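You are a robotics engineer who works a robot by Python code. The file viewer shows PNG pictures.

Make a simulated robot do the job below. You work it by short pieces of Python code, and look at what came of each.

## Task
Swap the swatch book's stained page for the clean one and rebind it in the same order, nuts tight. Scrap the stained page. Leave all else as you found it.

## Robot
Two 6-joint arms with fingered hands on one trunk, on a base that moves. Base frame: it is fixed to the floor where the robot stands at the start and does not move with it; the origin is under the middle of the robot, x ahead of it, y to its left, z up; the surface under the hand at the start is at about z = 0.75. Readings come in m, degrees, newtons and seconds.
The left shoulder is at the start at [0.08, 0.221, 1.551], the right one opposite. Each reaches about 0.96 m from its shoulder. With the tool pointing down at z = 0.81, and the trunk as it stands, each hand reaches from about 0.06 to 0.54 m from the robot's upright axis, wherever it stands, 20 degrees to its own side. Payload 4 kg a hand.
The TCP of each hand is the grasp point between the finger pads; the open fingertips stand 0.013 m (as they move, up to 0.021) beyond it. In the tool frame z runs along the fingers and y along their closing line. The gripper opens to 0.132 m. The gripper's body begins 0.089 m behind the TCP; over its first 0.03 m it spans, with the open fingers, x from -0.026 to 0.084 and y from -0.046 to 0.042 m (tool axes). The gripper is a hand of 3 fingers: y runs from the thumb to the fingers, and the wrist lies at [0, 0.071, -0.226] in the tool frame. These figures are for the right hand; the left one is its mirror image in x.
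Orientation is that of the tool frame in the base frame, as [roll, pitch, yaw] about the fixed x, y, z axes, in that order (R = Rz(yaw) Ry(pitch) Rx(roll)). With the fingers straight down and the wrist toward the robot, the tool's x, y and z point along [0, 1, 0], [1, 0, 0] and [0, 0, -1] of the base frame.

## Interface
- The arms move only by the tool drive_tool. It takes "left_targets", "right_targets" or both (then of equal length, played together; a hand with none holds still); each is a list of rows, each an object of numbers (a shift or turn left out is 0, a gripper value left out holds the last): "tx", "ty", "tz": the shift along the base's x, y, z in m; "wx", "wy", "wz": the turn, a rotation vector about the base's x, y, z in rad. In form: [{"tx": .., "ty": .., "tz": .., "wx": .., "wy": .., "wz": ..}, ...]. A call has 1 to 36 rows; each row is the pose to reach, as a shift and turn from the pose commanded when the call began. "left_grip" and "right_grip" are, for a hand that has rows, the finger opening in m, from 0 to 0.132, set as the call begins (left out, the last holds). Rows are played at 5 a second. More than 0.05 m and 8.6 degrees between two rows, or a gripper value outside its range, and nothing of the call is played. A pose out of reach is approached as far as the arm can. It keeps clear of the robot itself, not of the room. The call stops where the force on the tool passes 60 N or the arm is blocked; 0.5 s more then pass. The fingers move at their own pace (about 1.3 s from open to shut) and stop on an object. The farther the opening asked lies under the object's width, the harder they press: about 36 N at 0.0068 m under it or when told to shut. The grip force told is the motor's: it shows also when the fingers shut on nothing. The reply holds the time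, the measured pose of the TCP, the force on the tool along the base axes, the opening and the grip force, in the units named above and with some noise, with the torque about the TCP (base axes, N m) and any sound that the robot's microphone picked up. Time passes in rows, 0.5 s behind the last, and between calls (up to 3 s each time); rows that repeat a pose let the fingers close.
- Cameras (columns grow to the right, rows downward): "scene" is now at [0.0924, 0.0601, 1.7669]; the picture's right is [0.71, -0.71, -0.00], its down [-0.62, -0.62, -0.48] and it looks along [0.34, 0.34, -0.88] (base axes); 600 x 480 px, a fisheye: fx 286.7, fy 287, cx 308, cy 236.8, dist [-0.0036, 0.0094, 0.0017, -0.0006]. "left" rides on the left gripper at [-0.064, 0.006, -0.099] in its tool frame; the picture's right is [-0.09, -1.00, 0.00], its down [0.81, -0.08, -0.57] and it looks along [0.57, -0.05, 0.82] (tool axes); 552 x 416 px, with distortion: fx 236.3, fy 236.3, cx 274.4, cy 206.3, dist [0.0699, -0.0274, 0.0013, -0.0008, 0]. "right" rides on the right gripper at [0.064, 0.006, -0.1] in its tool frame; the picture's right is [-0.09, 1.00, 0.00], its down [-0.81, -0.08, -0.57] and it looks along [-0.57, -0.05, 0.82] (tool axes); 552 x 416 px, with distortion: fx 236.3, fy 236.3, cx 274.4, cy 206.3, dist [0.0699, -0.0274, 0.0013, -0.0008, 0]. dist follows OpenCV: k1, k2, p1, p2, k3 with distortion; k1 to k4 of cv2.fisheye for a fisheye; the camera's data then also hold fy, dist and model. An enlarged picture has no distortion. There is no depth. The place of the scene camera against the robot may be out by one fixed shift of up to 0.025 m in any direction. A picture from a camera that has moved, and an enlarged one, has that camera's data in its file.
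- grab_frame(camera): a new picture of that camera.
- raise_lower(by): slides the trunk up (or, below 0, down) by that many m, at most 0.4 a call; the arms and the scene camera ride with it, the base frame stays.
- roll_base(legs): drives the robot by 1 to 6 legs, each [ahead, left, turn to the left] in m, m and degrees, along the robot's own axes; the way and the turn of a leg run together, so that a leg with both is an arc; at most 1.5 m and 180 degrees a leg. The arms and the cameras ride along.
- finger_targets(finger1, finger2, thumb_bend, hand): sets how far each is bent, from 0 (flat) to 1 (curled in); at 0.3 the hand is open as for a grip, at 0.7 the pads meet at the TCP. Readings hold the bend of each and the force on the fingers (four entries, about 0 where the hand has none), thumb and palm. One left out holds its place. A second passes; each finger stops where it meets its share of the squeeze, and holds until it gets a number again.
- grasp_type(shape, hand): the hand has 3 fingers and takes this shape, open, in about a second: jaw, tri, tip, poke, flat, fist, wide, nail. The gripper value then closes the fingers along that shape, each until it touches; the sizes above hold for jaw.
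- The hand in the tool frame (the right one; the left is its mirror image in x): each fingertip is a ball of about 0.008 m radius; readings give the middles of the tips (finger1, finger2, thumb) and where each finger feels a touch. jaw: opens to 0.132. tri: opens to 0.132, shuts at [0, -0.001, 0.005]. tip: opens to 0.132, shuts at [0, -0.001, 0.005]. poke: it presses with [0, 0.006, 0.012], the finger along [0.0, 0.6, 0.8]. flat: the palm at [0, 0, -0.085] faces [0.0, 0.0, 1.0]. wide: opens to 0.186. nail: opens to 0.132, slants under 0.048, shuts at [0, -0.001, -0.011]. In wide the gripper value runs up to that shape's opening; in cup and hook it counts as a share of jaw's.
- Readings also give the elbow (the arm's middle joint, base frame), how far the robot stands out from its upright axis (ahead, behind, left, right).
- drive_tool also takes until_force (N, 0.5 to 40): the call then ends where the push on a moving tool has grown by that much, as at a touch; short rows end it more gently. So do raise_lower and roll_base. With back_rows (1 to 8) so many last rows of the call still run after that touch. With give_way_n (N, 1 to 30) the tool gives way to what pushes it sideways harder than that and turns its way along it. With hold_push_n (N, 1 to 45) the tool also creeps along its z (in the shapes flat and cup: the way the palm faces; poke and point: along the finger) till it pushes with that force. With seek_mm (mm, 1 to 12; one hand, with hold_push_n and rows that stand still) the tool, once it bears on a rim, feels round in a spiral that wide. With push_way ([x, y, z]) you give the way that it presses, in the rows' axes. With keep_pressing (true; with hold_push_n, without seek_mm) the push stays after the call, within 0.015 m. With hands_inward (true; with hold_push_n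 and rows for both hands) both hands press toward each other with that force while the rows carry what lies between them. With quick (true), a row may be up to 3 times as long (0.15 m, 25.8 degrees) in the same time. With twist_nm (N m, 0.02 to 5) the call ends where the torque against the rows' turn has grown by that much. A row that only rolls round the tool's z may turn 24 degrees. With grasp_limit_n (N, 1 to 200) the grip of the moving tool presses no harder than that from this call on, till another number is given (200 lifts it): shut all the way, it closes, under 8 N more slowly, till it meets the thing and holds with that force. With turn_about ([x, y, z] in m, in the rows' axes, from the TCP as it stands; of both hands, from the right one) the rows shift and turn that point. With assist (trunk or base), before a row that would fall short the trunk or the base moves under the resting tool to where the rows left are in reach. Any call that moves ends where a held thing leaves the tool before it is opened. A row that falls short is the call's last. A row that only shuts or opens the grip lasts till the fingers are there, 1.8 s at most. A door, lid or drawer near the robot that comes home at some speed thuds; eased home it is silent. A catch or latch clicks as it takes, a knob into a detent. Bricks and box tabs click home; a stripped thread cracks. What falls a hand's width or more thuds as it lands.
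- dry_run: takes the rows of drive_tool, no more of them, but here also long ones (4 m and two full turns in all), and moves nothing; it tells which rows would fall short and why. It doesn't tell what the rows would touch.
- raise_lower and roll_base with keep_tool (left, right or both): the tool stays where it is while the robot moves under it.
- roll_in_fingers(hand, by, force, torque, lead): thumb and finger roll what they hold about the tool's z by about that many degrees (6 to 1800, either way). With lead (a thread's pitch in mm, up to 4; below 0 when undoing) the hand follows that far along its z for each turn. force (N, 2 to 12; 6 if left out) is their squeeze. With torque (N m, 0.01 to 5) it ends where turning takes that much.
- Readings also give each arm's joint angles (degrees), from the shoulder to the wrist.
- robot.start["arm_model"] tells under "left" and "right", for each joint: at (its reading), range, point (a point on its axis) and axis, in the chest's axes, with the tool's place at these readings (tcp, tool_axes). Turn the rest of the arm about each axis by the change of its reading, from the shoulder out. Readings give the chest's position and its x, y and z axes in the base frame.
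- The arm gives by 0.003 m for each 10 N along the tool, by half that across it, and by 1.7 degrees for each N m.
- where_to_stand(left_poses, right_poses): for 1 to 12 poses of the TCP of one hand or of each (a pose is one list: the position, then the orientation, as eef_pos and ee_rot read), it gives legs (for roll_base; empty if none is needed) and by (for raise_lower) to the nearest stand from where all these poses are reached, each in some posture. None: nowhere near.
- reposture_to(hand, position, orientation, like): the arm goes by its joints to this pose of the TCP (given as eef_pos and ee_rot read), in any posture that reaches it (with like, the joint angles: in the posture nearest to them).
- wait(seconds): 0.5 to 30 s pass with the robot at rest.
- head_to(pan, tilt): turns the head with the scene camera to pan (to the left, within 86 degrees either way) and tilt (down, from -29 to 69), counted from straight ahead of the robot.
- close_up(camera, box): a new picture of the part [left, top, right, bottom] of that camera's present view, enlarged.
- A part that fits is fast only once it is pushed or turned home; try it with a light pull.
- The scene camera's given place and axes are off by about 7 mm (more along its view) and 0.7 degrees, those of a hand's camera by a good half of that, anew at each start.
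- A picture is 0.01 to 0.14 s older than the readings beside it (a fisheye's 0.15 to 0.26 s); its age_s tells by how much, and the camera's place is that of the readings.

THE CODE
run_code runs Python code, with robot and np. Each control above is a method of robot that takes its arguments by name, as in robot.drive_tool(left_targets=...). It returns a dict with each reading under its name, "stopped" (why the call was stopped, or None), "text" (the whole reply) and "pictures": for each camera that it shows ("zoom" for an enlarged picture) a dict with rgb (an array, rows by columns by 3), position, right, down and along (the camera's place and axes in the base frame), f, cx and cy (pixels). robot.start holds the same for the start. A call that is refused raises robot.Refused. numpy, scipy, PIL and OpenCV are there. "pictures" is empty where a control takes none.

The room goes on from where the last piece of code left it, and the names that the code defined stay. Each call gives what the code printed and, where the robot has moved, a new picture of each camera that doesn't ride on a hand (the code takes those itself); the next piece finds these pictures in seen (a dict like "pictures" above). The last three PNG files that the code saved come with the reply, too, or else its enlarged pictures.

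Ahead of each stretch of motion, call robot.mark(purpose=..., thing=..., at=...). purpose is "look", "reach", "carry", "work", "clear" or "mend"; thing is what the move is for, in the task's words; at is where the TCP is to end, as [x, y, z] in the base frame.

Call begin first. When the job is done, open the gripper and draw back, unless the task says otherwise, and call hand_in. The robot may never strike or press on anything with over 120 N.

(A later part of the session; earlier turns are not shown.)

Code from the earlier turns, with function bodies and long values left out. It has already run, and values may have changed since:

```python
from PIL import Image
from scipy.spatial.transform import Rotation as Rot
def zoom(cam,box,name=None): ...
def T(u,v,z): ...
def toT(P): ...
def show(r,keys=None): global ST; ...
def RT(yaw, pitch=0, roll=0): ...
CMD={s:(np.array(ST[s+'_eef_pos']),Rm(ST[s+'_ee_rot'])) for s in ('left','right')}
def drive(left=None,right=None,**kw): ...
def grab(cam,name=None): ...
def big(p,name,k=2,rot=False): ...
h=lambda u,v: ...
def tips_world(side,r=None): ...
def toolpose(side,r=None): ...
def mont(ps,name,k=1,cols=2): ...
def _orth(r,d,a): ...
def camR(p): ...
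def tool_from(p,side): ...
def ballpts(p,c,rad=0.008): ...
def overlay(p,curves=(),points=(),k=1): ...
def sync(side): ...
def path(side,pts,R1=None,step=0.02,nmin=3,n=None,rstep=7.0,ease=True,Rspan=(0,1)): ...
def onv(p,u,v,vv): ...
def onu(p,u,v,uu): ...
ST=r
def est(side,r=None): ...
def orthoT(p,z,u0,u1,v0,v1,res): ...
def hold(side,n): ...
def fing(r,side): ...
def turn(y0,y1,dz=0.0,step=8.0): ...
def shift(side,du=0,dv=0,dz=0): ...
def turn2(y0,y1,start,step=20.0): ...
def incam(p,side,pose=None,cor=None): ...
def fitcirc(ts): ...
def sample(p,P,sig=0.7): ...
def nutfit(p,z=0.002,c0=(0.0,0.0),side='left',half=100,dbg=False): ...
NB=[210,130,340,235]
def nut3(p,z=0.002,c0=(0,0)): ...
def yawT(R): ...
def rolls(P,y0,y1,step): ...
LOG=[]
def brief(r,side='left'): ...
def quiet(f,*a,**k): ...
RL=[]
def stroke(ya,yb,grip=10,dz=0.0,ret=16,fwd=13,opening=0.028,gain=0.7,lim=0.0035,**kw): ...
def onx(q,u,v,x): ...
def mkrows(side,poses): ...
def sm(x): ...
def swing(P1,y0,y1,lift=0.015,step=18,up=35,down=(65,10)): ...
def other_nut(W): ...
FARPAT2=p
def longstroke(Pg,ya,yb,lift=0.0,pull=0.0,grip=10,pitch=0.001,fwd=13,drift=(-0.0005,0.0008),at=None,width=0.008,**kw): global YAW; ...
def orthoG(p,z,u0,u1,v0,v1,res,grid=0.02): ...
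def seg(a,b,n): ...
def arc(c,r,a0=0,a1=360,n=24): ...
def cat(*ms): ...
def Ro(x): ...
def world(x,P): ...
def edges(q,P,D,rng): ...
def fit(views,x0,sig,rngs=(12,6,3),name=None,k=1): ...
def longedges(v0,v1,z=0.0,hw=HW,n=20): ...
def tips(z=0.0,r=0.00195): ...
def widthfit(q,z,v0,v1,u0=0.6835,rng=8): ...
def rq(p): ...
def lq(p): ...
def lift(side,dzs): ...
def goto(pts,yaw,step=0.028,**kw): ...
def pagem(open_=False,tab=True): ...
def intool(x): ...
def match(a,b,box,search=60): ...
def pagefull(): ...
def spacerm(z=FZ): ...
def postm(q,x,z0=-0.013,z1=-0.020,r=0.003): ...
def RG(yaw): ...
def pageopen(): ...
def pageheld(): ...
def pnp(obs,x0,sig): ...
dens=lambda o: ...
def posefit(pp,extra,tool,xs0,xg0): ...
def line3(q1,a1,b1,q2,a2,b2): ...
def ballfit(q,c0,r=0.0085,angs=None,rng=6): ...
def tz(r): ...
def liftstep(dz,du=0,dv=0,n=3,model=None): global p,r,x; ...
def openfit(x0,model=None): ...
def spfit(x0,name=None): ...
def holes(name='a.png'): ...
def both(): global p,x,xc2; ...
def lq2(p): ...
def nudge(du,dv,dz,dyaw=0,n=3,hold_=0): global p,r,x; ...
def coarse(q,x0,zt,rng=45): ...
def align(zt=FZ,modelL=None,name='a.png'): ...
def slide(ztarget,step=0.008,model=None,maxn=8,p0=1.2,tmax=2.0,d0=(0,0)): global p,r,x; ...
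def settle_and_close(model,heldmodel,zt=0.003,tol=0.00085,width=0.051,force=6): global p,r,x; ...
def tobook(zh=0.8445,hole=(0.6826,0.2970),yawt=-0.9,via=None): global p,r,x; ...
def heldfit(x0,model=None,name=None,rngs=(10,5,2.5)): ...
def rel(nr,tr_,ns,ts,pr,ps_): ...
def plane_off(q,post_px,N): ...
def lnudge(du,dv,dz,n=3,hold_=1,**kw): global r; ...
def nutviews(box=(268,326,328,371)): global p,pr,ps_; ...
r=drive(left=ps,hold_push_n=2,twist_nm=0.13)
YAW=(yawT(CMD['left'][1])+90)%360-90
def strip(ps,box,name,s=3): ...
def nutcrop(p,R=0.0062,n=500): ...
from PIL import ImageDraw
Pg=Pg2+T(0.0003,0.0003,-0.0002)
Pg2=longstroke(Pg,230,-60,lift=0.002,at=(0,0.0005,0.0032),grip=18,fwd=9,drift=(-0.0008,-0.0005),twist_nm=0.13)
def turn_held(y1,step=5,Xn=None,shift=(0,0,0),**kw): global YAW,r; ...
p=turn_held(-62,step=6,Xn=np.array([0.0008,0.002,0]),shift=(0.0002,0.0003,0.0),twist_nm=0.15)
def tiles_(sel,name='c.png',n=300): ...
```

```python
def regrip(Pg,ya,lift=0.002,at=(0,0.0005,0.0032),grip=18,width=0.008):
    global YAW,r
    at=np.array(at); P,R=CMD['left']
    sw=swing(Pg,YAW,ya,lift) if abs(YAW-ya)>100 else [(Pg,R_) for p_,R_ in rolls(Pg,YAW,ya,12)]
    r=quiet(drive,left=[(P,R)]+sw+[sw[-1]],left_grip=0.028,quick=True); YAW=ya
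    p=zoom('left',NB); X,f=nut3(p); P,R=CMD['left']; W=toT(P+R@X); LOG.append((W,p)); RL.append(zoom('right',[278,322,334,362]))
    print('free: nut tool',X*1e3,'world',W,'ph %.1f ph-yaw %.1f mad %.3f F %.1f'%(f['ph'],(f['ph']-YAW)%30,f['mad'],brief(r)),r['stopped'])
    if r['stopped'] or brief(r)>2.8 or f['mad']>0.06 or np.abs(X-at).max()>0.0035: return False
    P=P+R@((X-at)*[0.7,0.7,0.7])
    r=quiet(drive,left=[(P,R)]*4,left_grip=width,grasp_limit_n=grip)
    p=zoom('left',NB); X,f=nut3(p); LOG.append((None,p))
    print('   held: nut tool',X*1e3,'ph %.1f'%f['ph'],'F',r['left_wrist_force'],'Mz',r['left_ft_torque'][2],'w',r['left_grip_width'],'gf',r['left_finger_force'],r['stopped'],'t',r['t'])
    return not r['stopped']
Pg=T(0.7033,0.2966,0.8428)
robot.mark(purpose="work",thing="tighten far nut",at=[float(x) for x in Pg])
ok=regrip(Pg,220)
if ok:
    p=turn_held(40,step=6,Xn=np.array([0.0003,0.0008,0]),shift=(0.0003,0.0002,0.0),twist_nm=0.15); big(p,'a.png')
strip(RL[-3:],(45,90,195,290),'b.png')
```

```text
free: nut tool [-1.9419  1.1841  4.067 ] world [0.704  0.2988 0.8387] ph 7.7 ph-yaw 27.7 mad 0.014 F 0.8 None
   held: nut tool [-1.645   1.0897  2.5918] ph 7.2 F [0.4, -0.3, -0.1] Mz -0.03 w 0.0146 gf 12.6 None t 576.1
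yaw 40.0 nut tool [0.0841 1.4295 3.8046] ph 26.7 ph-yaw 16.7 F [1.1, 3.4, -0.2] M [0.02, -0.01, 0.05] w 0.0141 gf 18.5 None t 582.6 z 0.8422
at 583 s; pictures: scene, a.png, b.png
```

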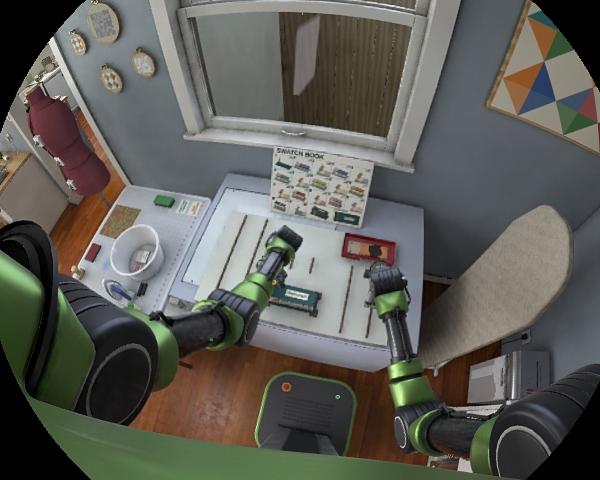

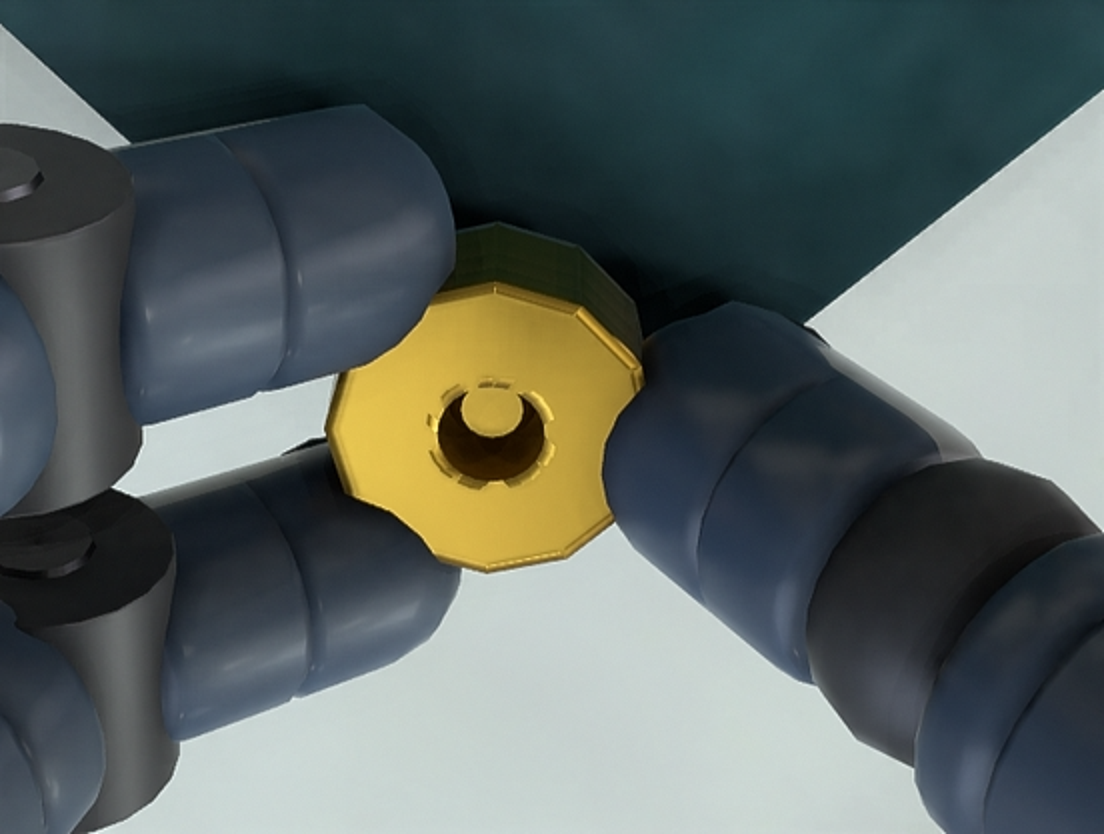

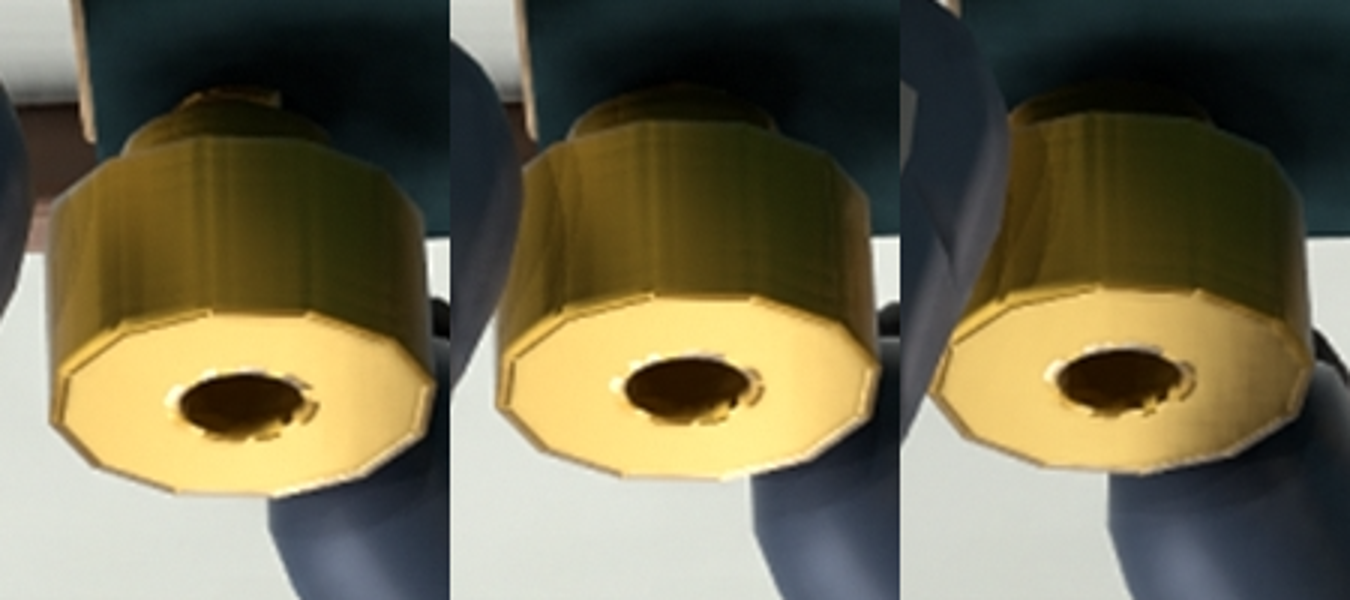

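```python
p=turn_held(-62,step=5,Xn=np.array([0.0003,0.0012,0]),shift=(0.0005,0.0010,0.0),twist_nm=0.15); big(p,'a.png'); big(zoom('right',[278,322,334,362]),'b.png')
tiles_([('orig',FARPAT2),('25',LOG[25][1]),('29',LOG[29][1])]+[(str(i),LOG[i][1]) for i in range(len(LOG)-2,len(LOG))])
```

```text
yaw -62.0 nut tool [-9.7089 -9.3098 -3.5519] ph 11.1 ph-yaw 13.1 F [3.7, -2.3, 1.4] M [-0.01, 0.03, 0.02] w 0.0088 gf 6.1 None t 587.3 z 0.8429
at 587 s; pictures: scene, a.png, b.png, c.png
```

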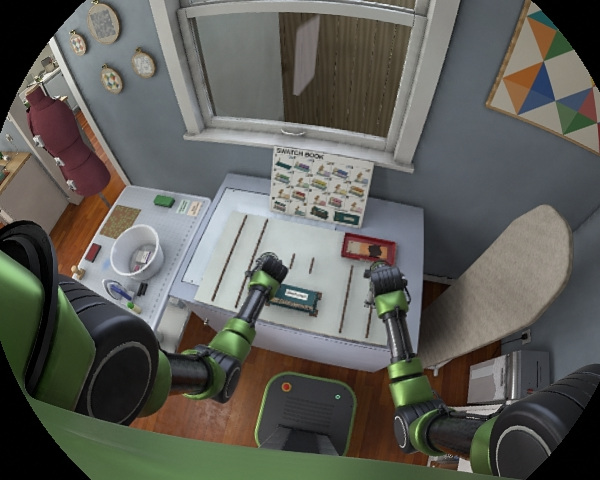

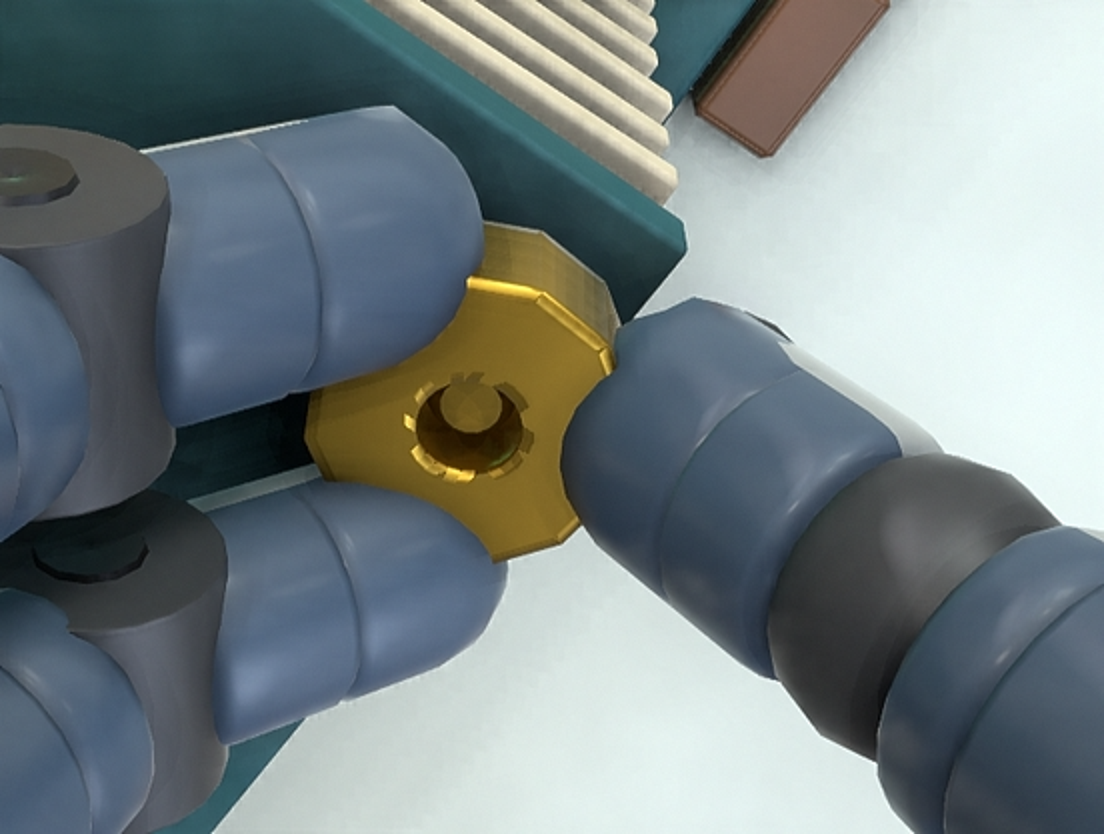

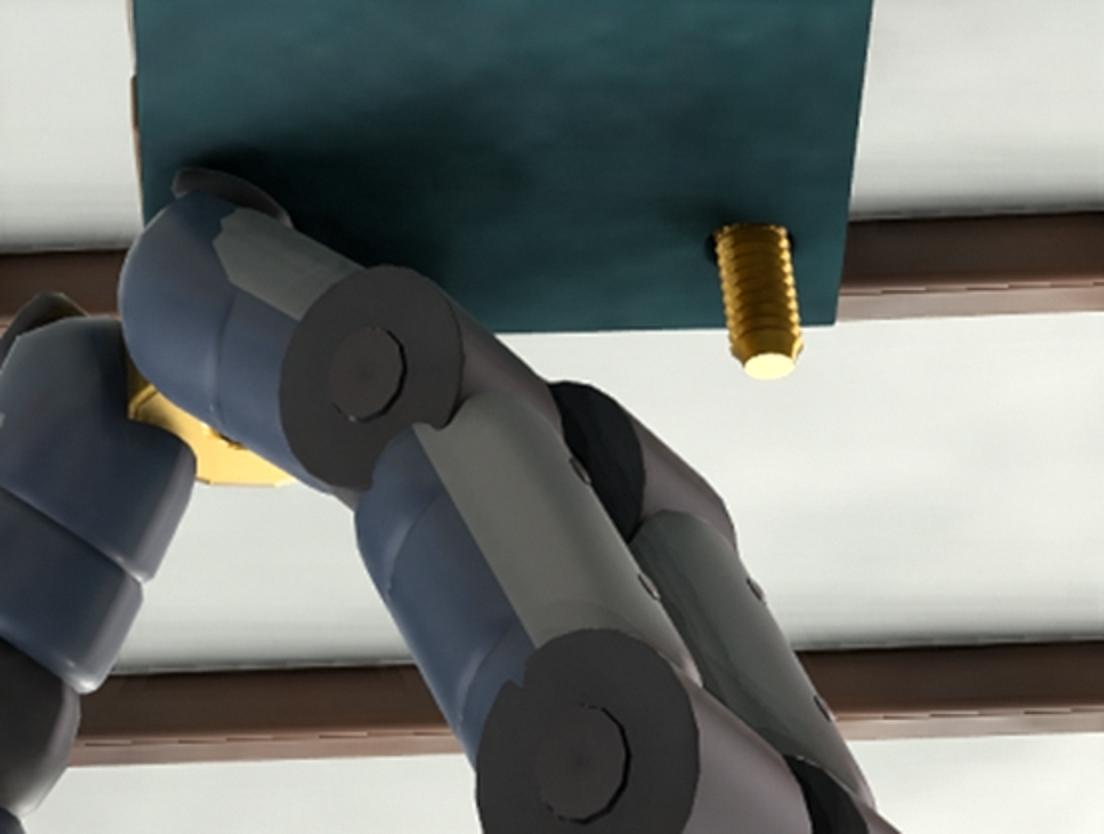

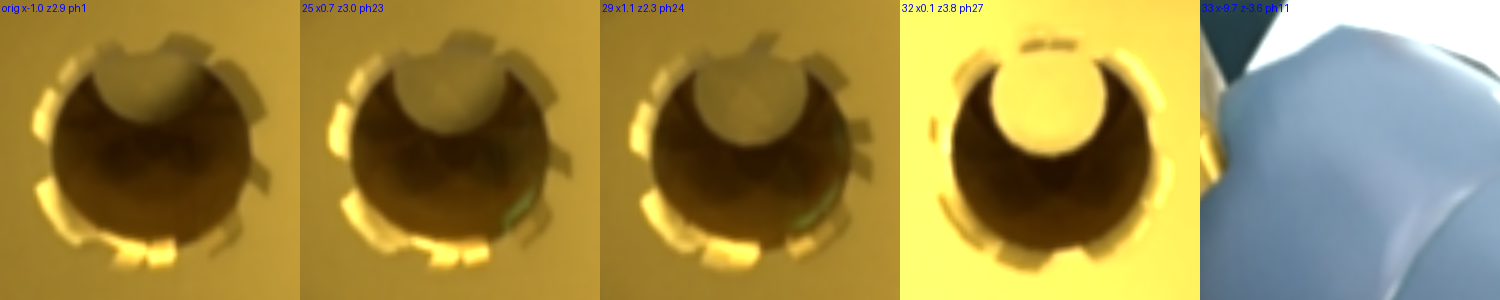

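```python
def reopen(Pg,ya,lift=0.002):
    global YAW,r
    P,R=CMD['left']
    sw=swing(Pg,YAW,ya,lift) if abs(YAW-ya)>100 else [(Pg,R_) for p_,R_ in rolls(Pg,YAW,ya,12)]
    r=quiet(drive,left=[(P,R)]+sw+[sw[-1]]*2,left_grip=0.028,quick=True); YAW=ya if not r['stopped'] else (yawT(CMD['left'][1])+90)%360-90
    p=zoom('left',NB); X,f=nut3(p); P,R=CMD['left']; W=toT(P+R@X); LOG.append((W,p)); RL.append(zoom('right',[278,322,334,362]))
    print('free: nut tool',X*1e3,'world',W,'ph %.1f ph-yaw %.1f mad %.3f'%(f['ph'],(f['ph']-YAW)%30,f['mad']),'F',r.get('left_mean force') or r['left_wrist_force'],'read',toT(r['left_eef_pos']),r['stopped'])
    return X,f
Pg=T(0.7036,0.2975,0.8412)
robot.mark(purpose="work",thing="tighten far nut",at=[float(x) for x in Pg])
X,f=reopen(Pg,215,lift=0.003)
big(RL[-1],'b.png'); big(LOG[-1][1],'a.png'); strip(RL[-3:],(45,90,195,290),'c.png')
```

```text
free: nut tool [-0.8551  1.5789  3.4068] world [0.7034 0.2993 0.8378] ph 29.1 ph-yaw 24.1 mad 0.011 F [0.23, 0.68, 1.75] read [0.7032 0.2944 0.842 ] None
at 592 s; pictures: scene, b.png, a.png, c.png
```

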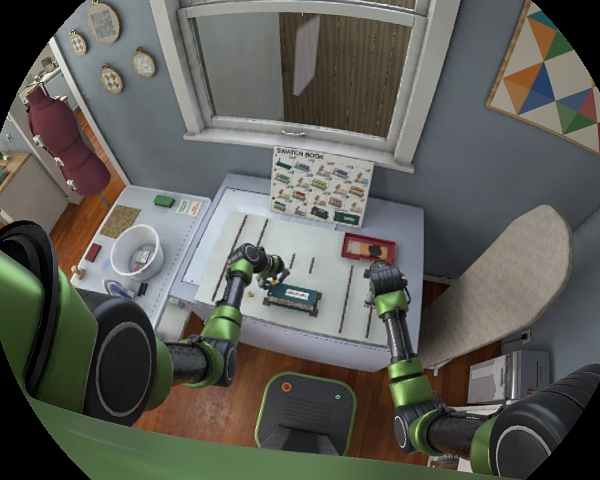

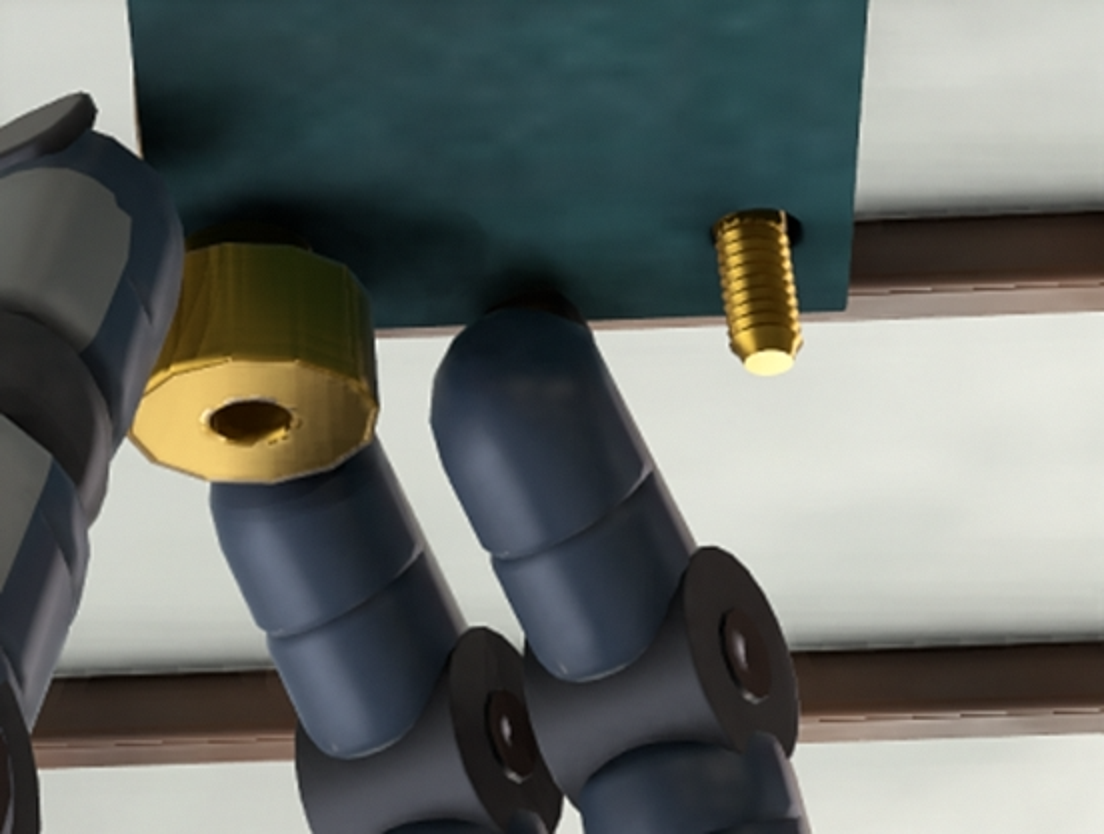

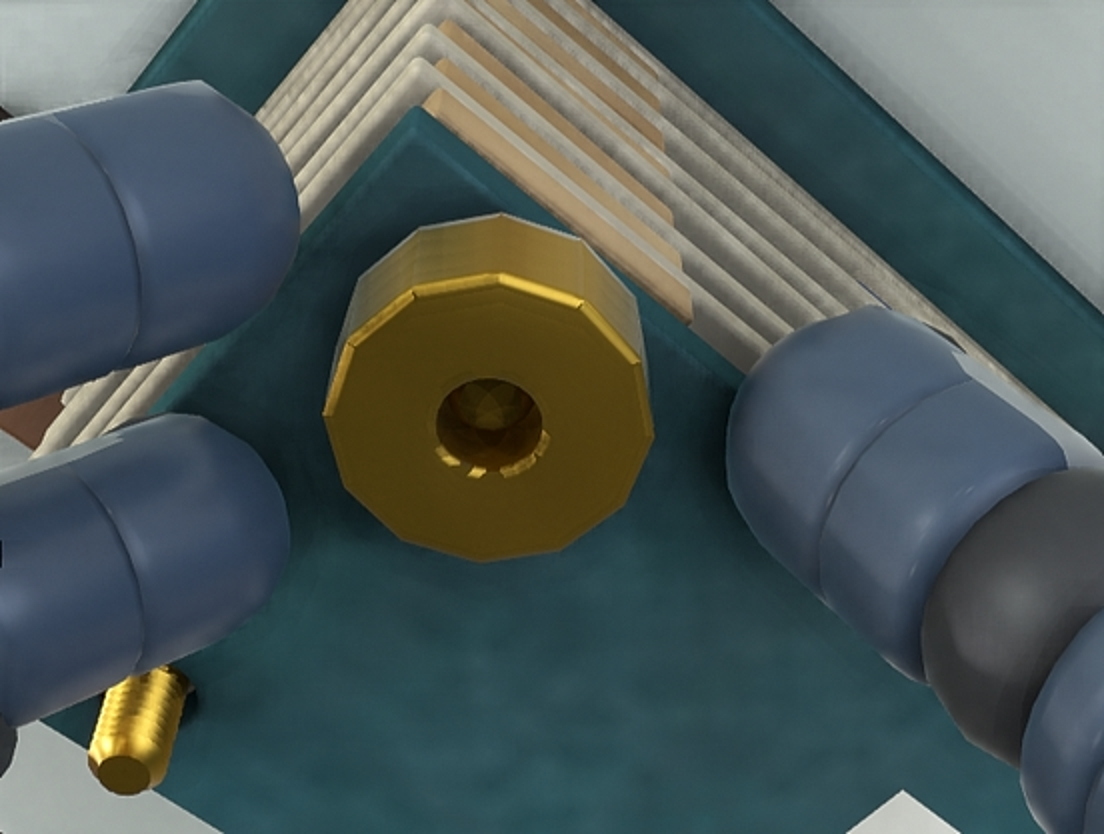

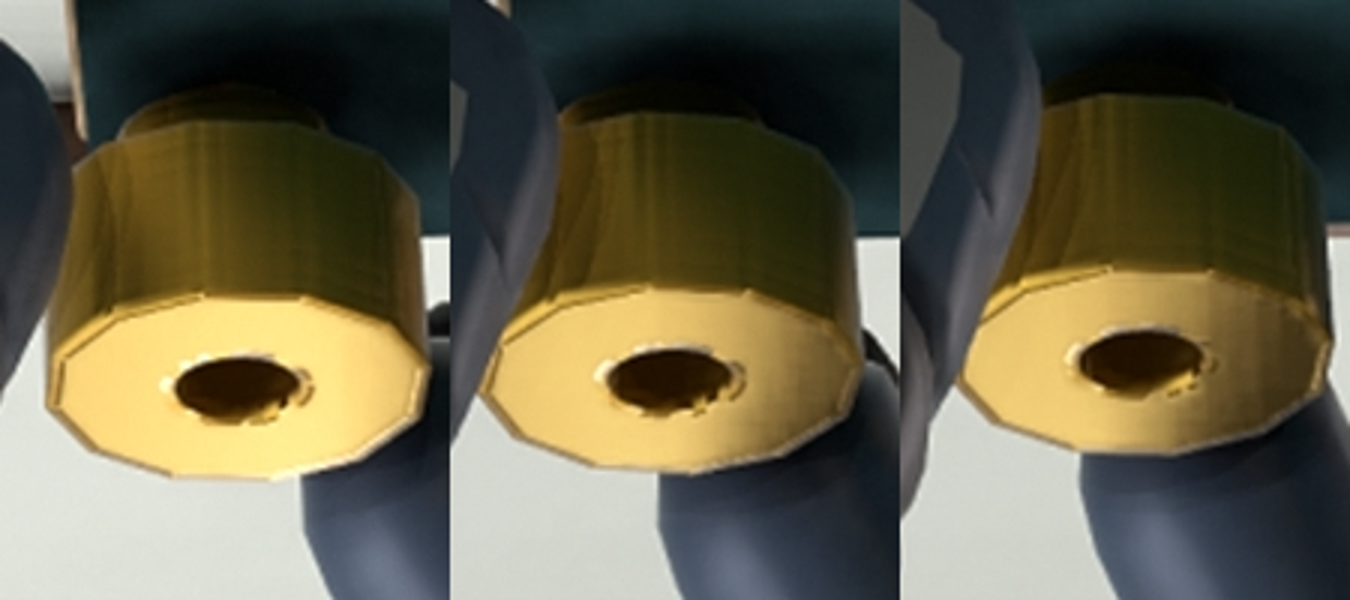

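```python
print(len(RL))
for i,p in enumerate(RL): print(i,toT(p['position']),p['rgb'].shape,p['f'])
ims=[Image.fromarray(p['rgb']) for p in RL[:9]]
M=Image.new('RGB',(552*3,417*3))
for i,im in enumerate(ims): M.paste(im,(552*(i%3),417*(i//3)))
M.save('a.png')
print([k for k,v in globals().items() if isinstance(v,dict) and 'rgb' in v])
```

```text
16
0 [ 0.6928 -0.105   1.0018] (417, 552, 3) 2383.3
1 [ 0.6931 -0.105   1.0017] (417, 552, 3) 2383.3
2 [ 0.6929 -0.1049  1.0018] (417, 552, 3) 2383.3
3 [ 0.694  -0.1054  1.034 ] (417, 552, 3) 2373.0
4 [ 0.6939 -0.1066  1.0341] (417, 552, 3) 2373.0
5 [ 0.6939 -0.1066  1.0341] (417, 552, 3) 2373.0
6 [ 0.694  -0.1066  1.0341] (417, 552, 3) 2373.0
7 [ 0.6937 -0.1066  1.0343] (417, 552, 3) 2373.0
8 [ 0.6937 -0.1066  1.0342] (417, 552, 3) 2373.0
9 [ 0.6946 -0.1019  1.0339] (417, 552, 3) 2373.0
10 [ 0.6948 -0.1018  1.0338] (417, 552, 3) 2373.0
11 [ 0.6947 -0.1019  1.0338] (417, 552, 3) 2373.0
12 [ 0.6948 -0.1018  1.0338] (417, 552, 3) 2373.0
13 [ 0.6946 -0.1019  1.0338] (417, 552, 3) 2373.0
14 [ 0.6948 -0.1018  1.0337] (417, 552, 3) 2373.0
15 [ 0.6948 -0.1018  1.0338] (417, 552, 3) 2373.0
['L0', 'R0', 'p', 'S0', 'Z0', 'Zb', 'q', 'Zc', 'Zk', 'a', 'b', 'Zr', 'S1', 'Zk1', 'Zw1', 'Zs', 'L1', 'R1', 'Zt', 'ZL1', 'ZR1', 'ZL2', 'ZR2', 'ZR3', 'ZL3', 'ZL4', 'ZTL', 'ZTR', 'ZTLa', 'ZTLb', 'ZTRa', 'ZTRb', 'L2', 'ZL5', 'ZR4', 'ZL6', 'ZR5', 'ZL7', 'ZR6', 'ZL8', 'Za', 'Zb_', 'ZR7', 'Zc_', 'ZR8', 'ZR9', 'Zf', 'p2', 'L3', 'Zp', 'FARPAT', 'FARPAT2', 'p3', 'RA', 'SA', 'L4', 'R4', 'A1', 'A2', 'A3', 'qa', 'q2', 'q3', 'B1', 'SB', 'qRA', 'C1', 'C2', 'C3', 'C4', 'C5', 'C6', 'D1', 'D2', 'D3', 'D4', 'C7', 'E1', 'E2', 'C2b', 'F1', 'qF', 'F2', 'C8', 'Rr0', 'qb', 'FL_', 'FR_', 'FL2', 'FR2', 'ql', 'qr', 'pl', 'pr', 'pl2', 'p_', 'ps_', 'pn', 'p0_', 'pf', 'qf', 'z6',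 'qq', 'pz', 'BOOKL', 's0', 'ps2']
at 592 s; pictures: a.png
```

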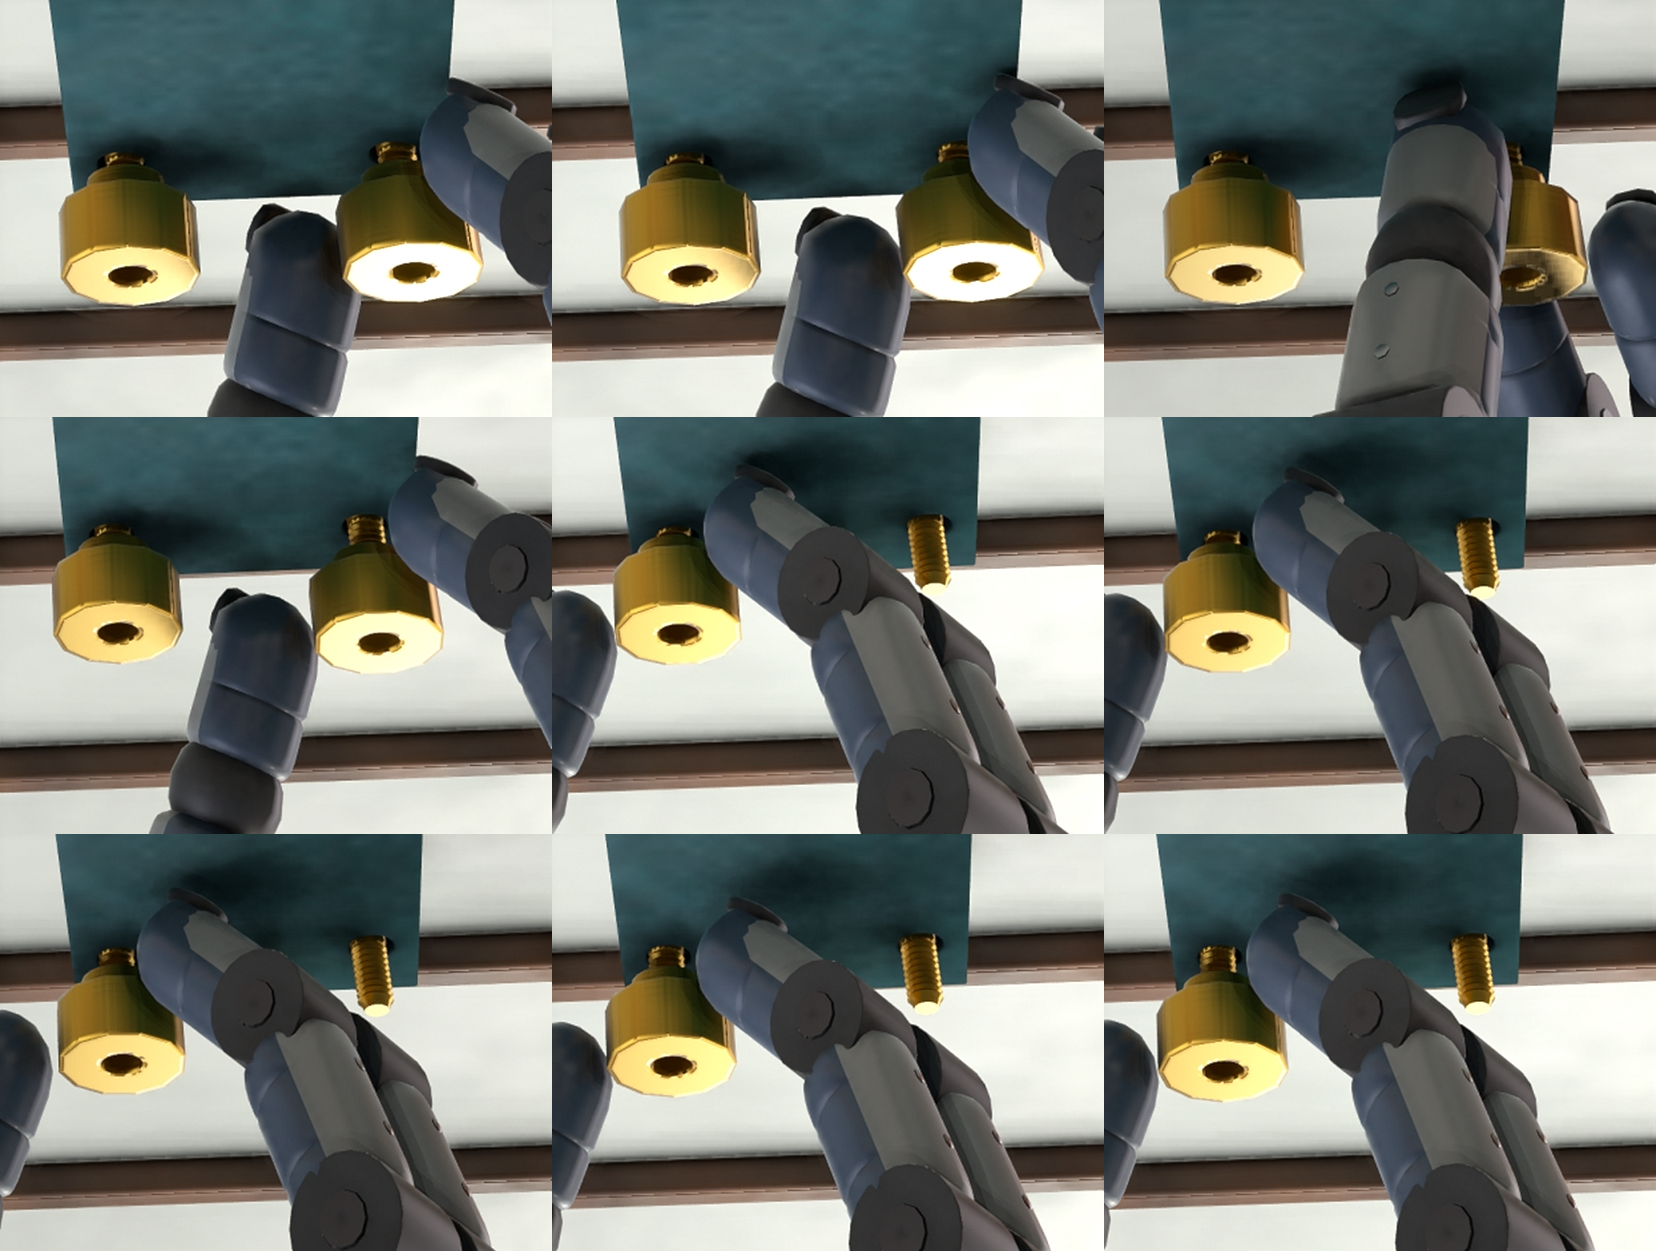

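```python
TL=Rot.from_euler('x',-2.7,degrees=True).as_matrix()
def RTt(y): return RT(y)@TL
P=T(0.7032,0.2962,0.8408)
r=quiet(drive,left=[(P+[0,0,0.0004],RT(215)@Rot.from_euler('x',-1.5,degrees=True).as_matrix()),(P,RTt(215))]+[(P,RTt(215))]*4,left_grip=0.008,grasp_limit_n=16)
show(r,['left']); fing(r,'left')
p=zoom('left',NB); X,f=nut3(p); print(X*1e3,f['ph'],f['mad']); big(p,'a.png'); big(zoom('right',[278,322,334,362]),'b.png')
```

```text
t 593.7 stopped: None
L T [0.704  0.2956 0.8419] rot [177.4, 0.0, -134.8] F [4.6, 1.4, -0.4] M [-0.09, -0.15, 0.16] w 0.0145 gf 15.5 q [7.0, 3.1, 0.0, 69.7, 38.5, -59.5, 101.5]
  tips [[-0.0122, 0.013, 0.004], [0.0133, 0.0123, 0.0046], [-0.0002, -0.0163, 0.0048]] ff [4.7, 9.4, 0.0, 0.0, 14.4, 0.0] touch [[-0.0075, 0.009, 0.0047], [0.009, 0.0087, 0.0051], [0.0057, -0.017, 0.0147]] meanF [3.47, 1.25, 0.36] {}
[0.6135 2.5755 2.7696] 0.7422379831212211 0.07192799007516101
at 594 s; pictures: scene, a.png, b.png
```

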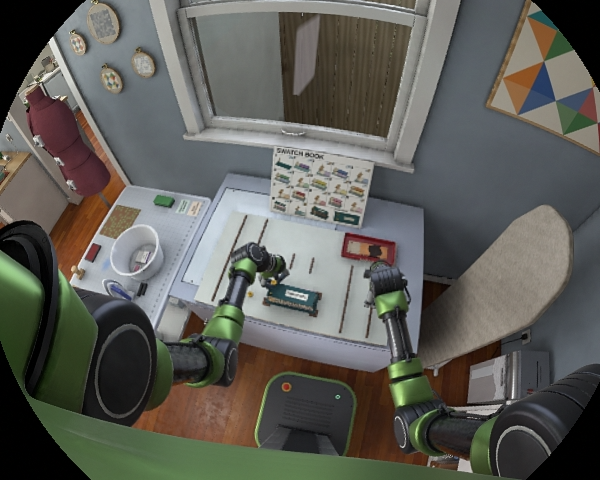

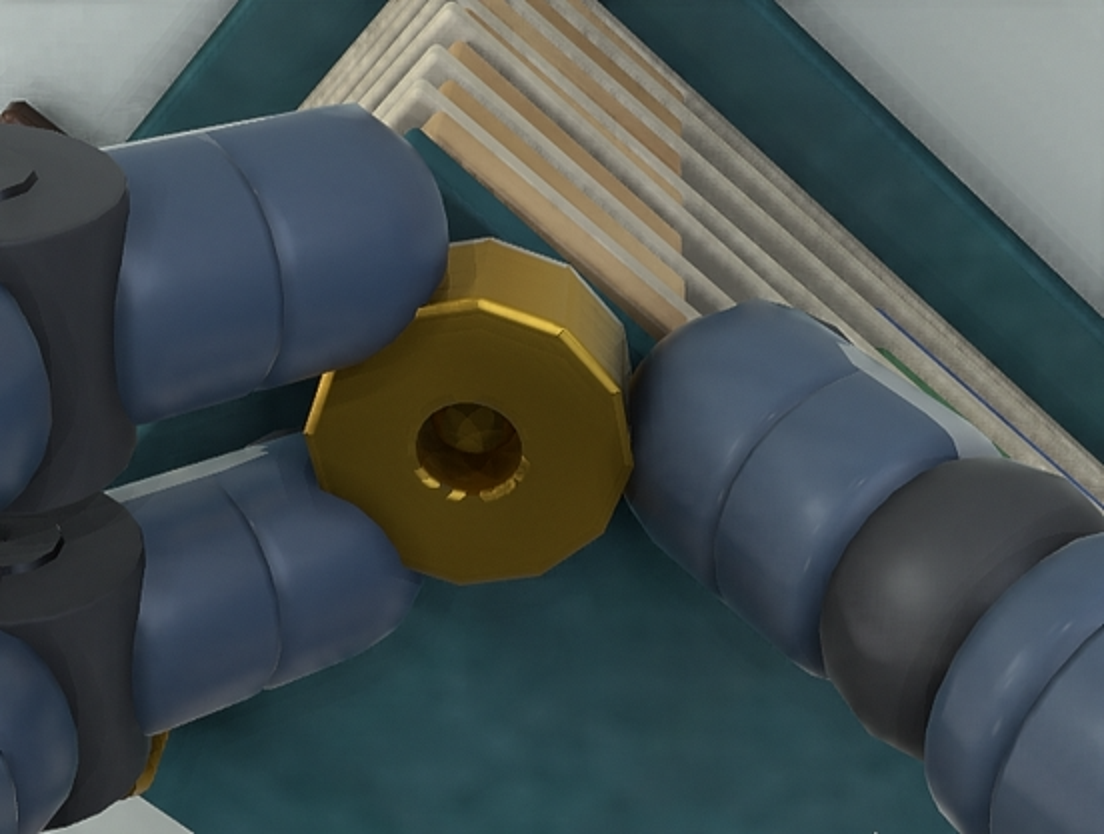

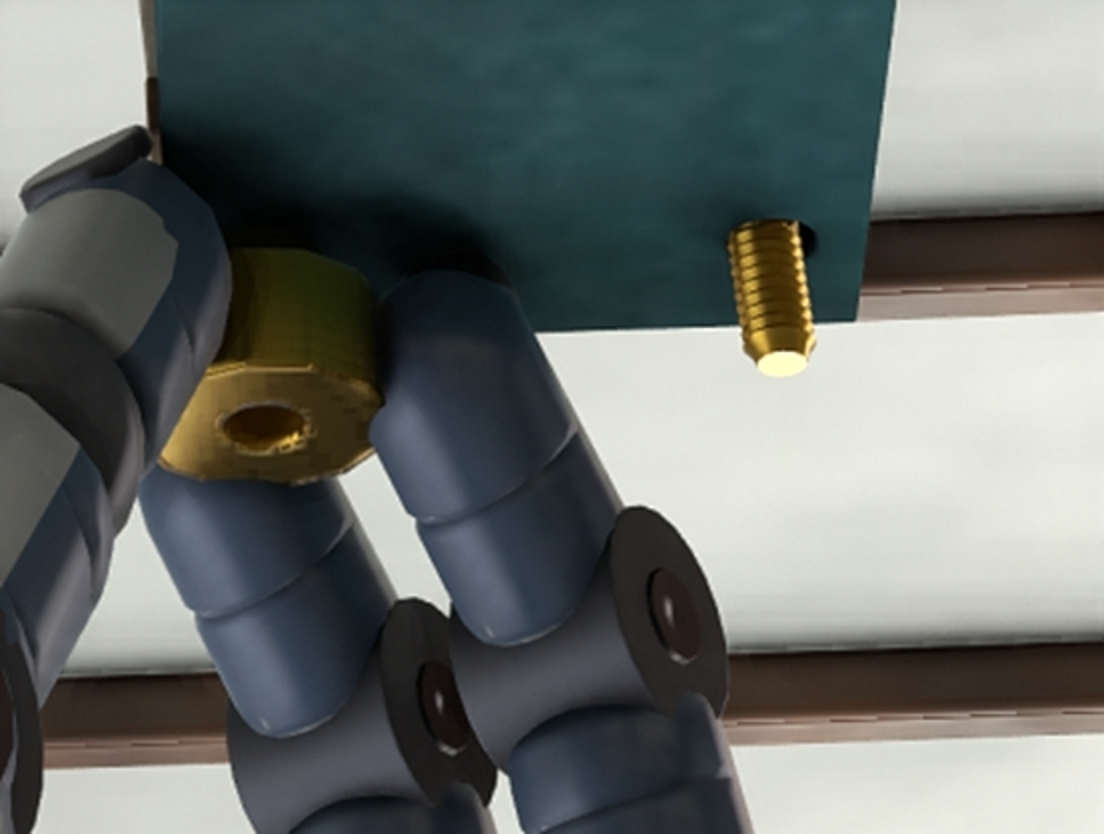

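```python
def RTx(y,t): return RT(y)@Rot.from_euler('x',t,degrees=True).as_matrix()
robot.mark(purpose="mend",thing="free thumb nail from cover edge",at=[float(x) for x in T(0.704,0.2962,0.8418)])
P=T(0.7040,0.2962,0.8418)
r=quiet(drive,left=[(P,RTx(214,-1.2)),(P,RTx(210,-0.8)),(P,RTx(204,-0.8)),(P,RTx(198,-0.8)),(P,RTx(198,-0.8))]); YAW=198
show(r,['left']); fing(r,'left')
p=zoom('left',NB); X,f=nut3(p); print(X*1e3,f['ph'],(f['ph']-YAW)%30,f['mad']); big(p,'a.png'); big(zoom('right',[278,322,334,362]),'b.png')
```

```text
t 595.0 stopped: None
L T [0.7064 0.2942 0.8447] rot [179.3, 0.2, -151.9] F [5.9, 2.0, 1.8] M [-0.05, -0.19, 0.25] w 0.0136 gf 16.1 q [8.9, 6.0, 0.0, 66.3, 41.4, -70.6, 84.9]
  tips [[-0.0113, 0.0037, 0.0], [0.012, 0.0138, 0.0038], [0.0002, -0.0119, 0.0025]] ff [0.0, 15.3, 0.0, 0.1, 17.6, 0.0] touch [None, [0.0105, 0.0127, 0.006], [0.0048, -0.0136, 0.0116]] meanF None {}
[8.8036 3.9527 5.0682] 13.652942894875089 25.652942894875082 0.07160828264199046
at 595 s; pictures: scene, a.png, b.png
```

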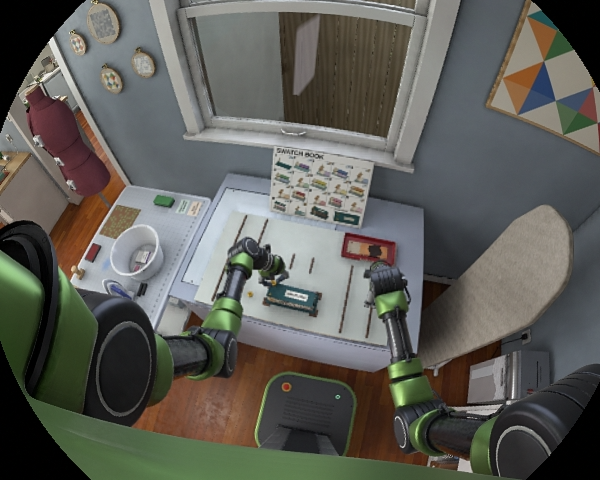

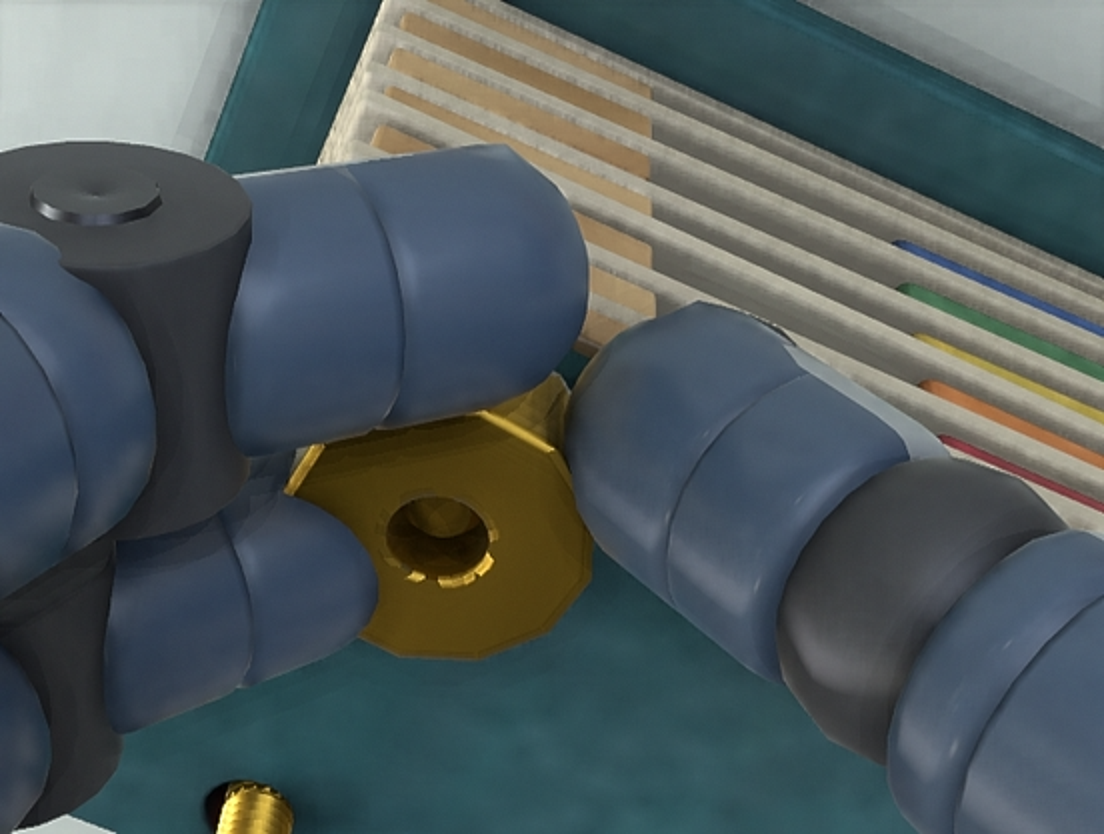

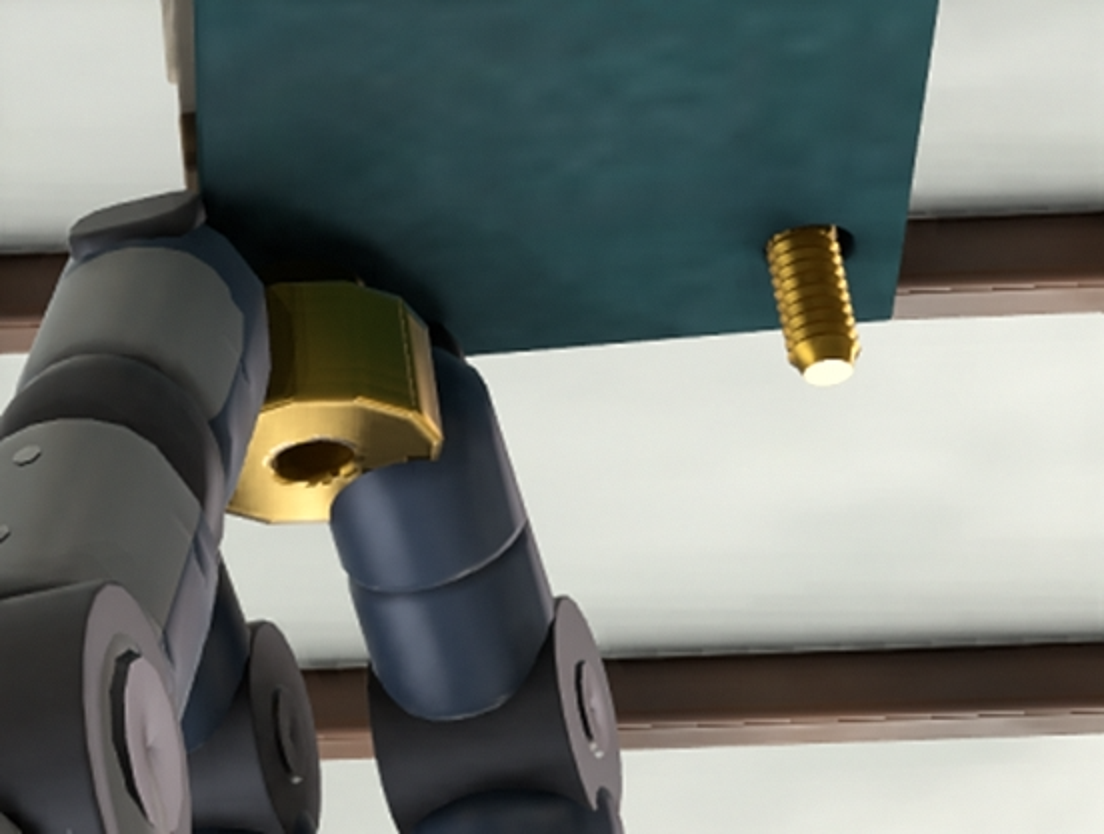

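```python
P=T(0.7045,0.2955,0.8445)
r=quiet(drive,left=[(P,RTx(198,-0.5))]*2+[(T(0.7036,0.2965,0.8455),RT(198))]*4,left_grip=0.030)
show(r,['left']); fing(r,'left')
p=zoom('left',NB); X,f=nut3(p); P,R=CMD['left']; print(X*1e3,f['ph'],(f['ph']-YAW)%30,f['mad'],toT(P+R@X)); big(p,'a.png'); big(zoom('right',[278,322,334,362]),'b.png'); print(r['text'][:400])
```

```text
t 596.4 stopped: None
L T [0.7028 0.2946 0.8459] rot [180.0, 0.1, -152.2] F [-0.4, 0.2, -0.1] M [-0.01, -0.01, -0.02] w 0.0325 gf 0.1 q [9.4, 5.6, 0.0, 66.8, 42.1, -71.4, 84.3]
  tips [[-0.0117, 0.0216, 0.0054], [0.0126, 0.0231, 0.0053], [-0.0005, -0.0244, 0.0044]] ff [0.0, 0.0, 0.1, 0.0, 0.1, 0.0] touch None meanF [0.66, 0.5, 0.07] {}
[-0.2941  1.9891  7.3151] 12.304624948091881 24.304624948091885 0.01561893674930856 [0.7033 0.2985 0.8382]
t: 596.4
left_eef_pos: [0.641, 0.4122, 0.8459]
left_ee_rot: [180.0, 0.1, -152.2]
left_wrist_force: [-0.4, 0.2, -0.1]
left_mean force: [0.66, 0.5, 0.07]
left_ft_torque: [-0.01, -0.01, -0.02]
left_grip_width: 0.0325
left_finger_force: 0.1
left_shape: tip
left_bend: [0.62, 0.61, 0.6]
left_finger forces: [0.0, 0.0, 0.1, 0.0, 0.1, 0.0]
left_fingertips: [[-0.0117, 0.0216, 0.0054], [0.0126, 0.0231, 0.005
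at 596 s; pictures: scene, a.png, b.png
```

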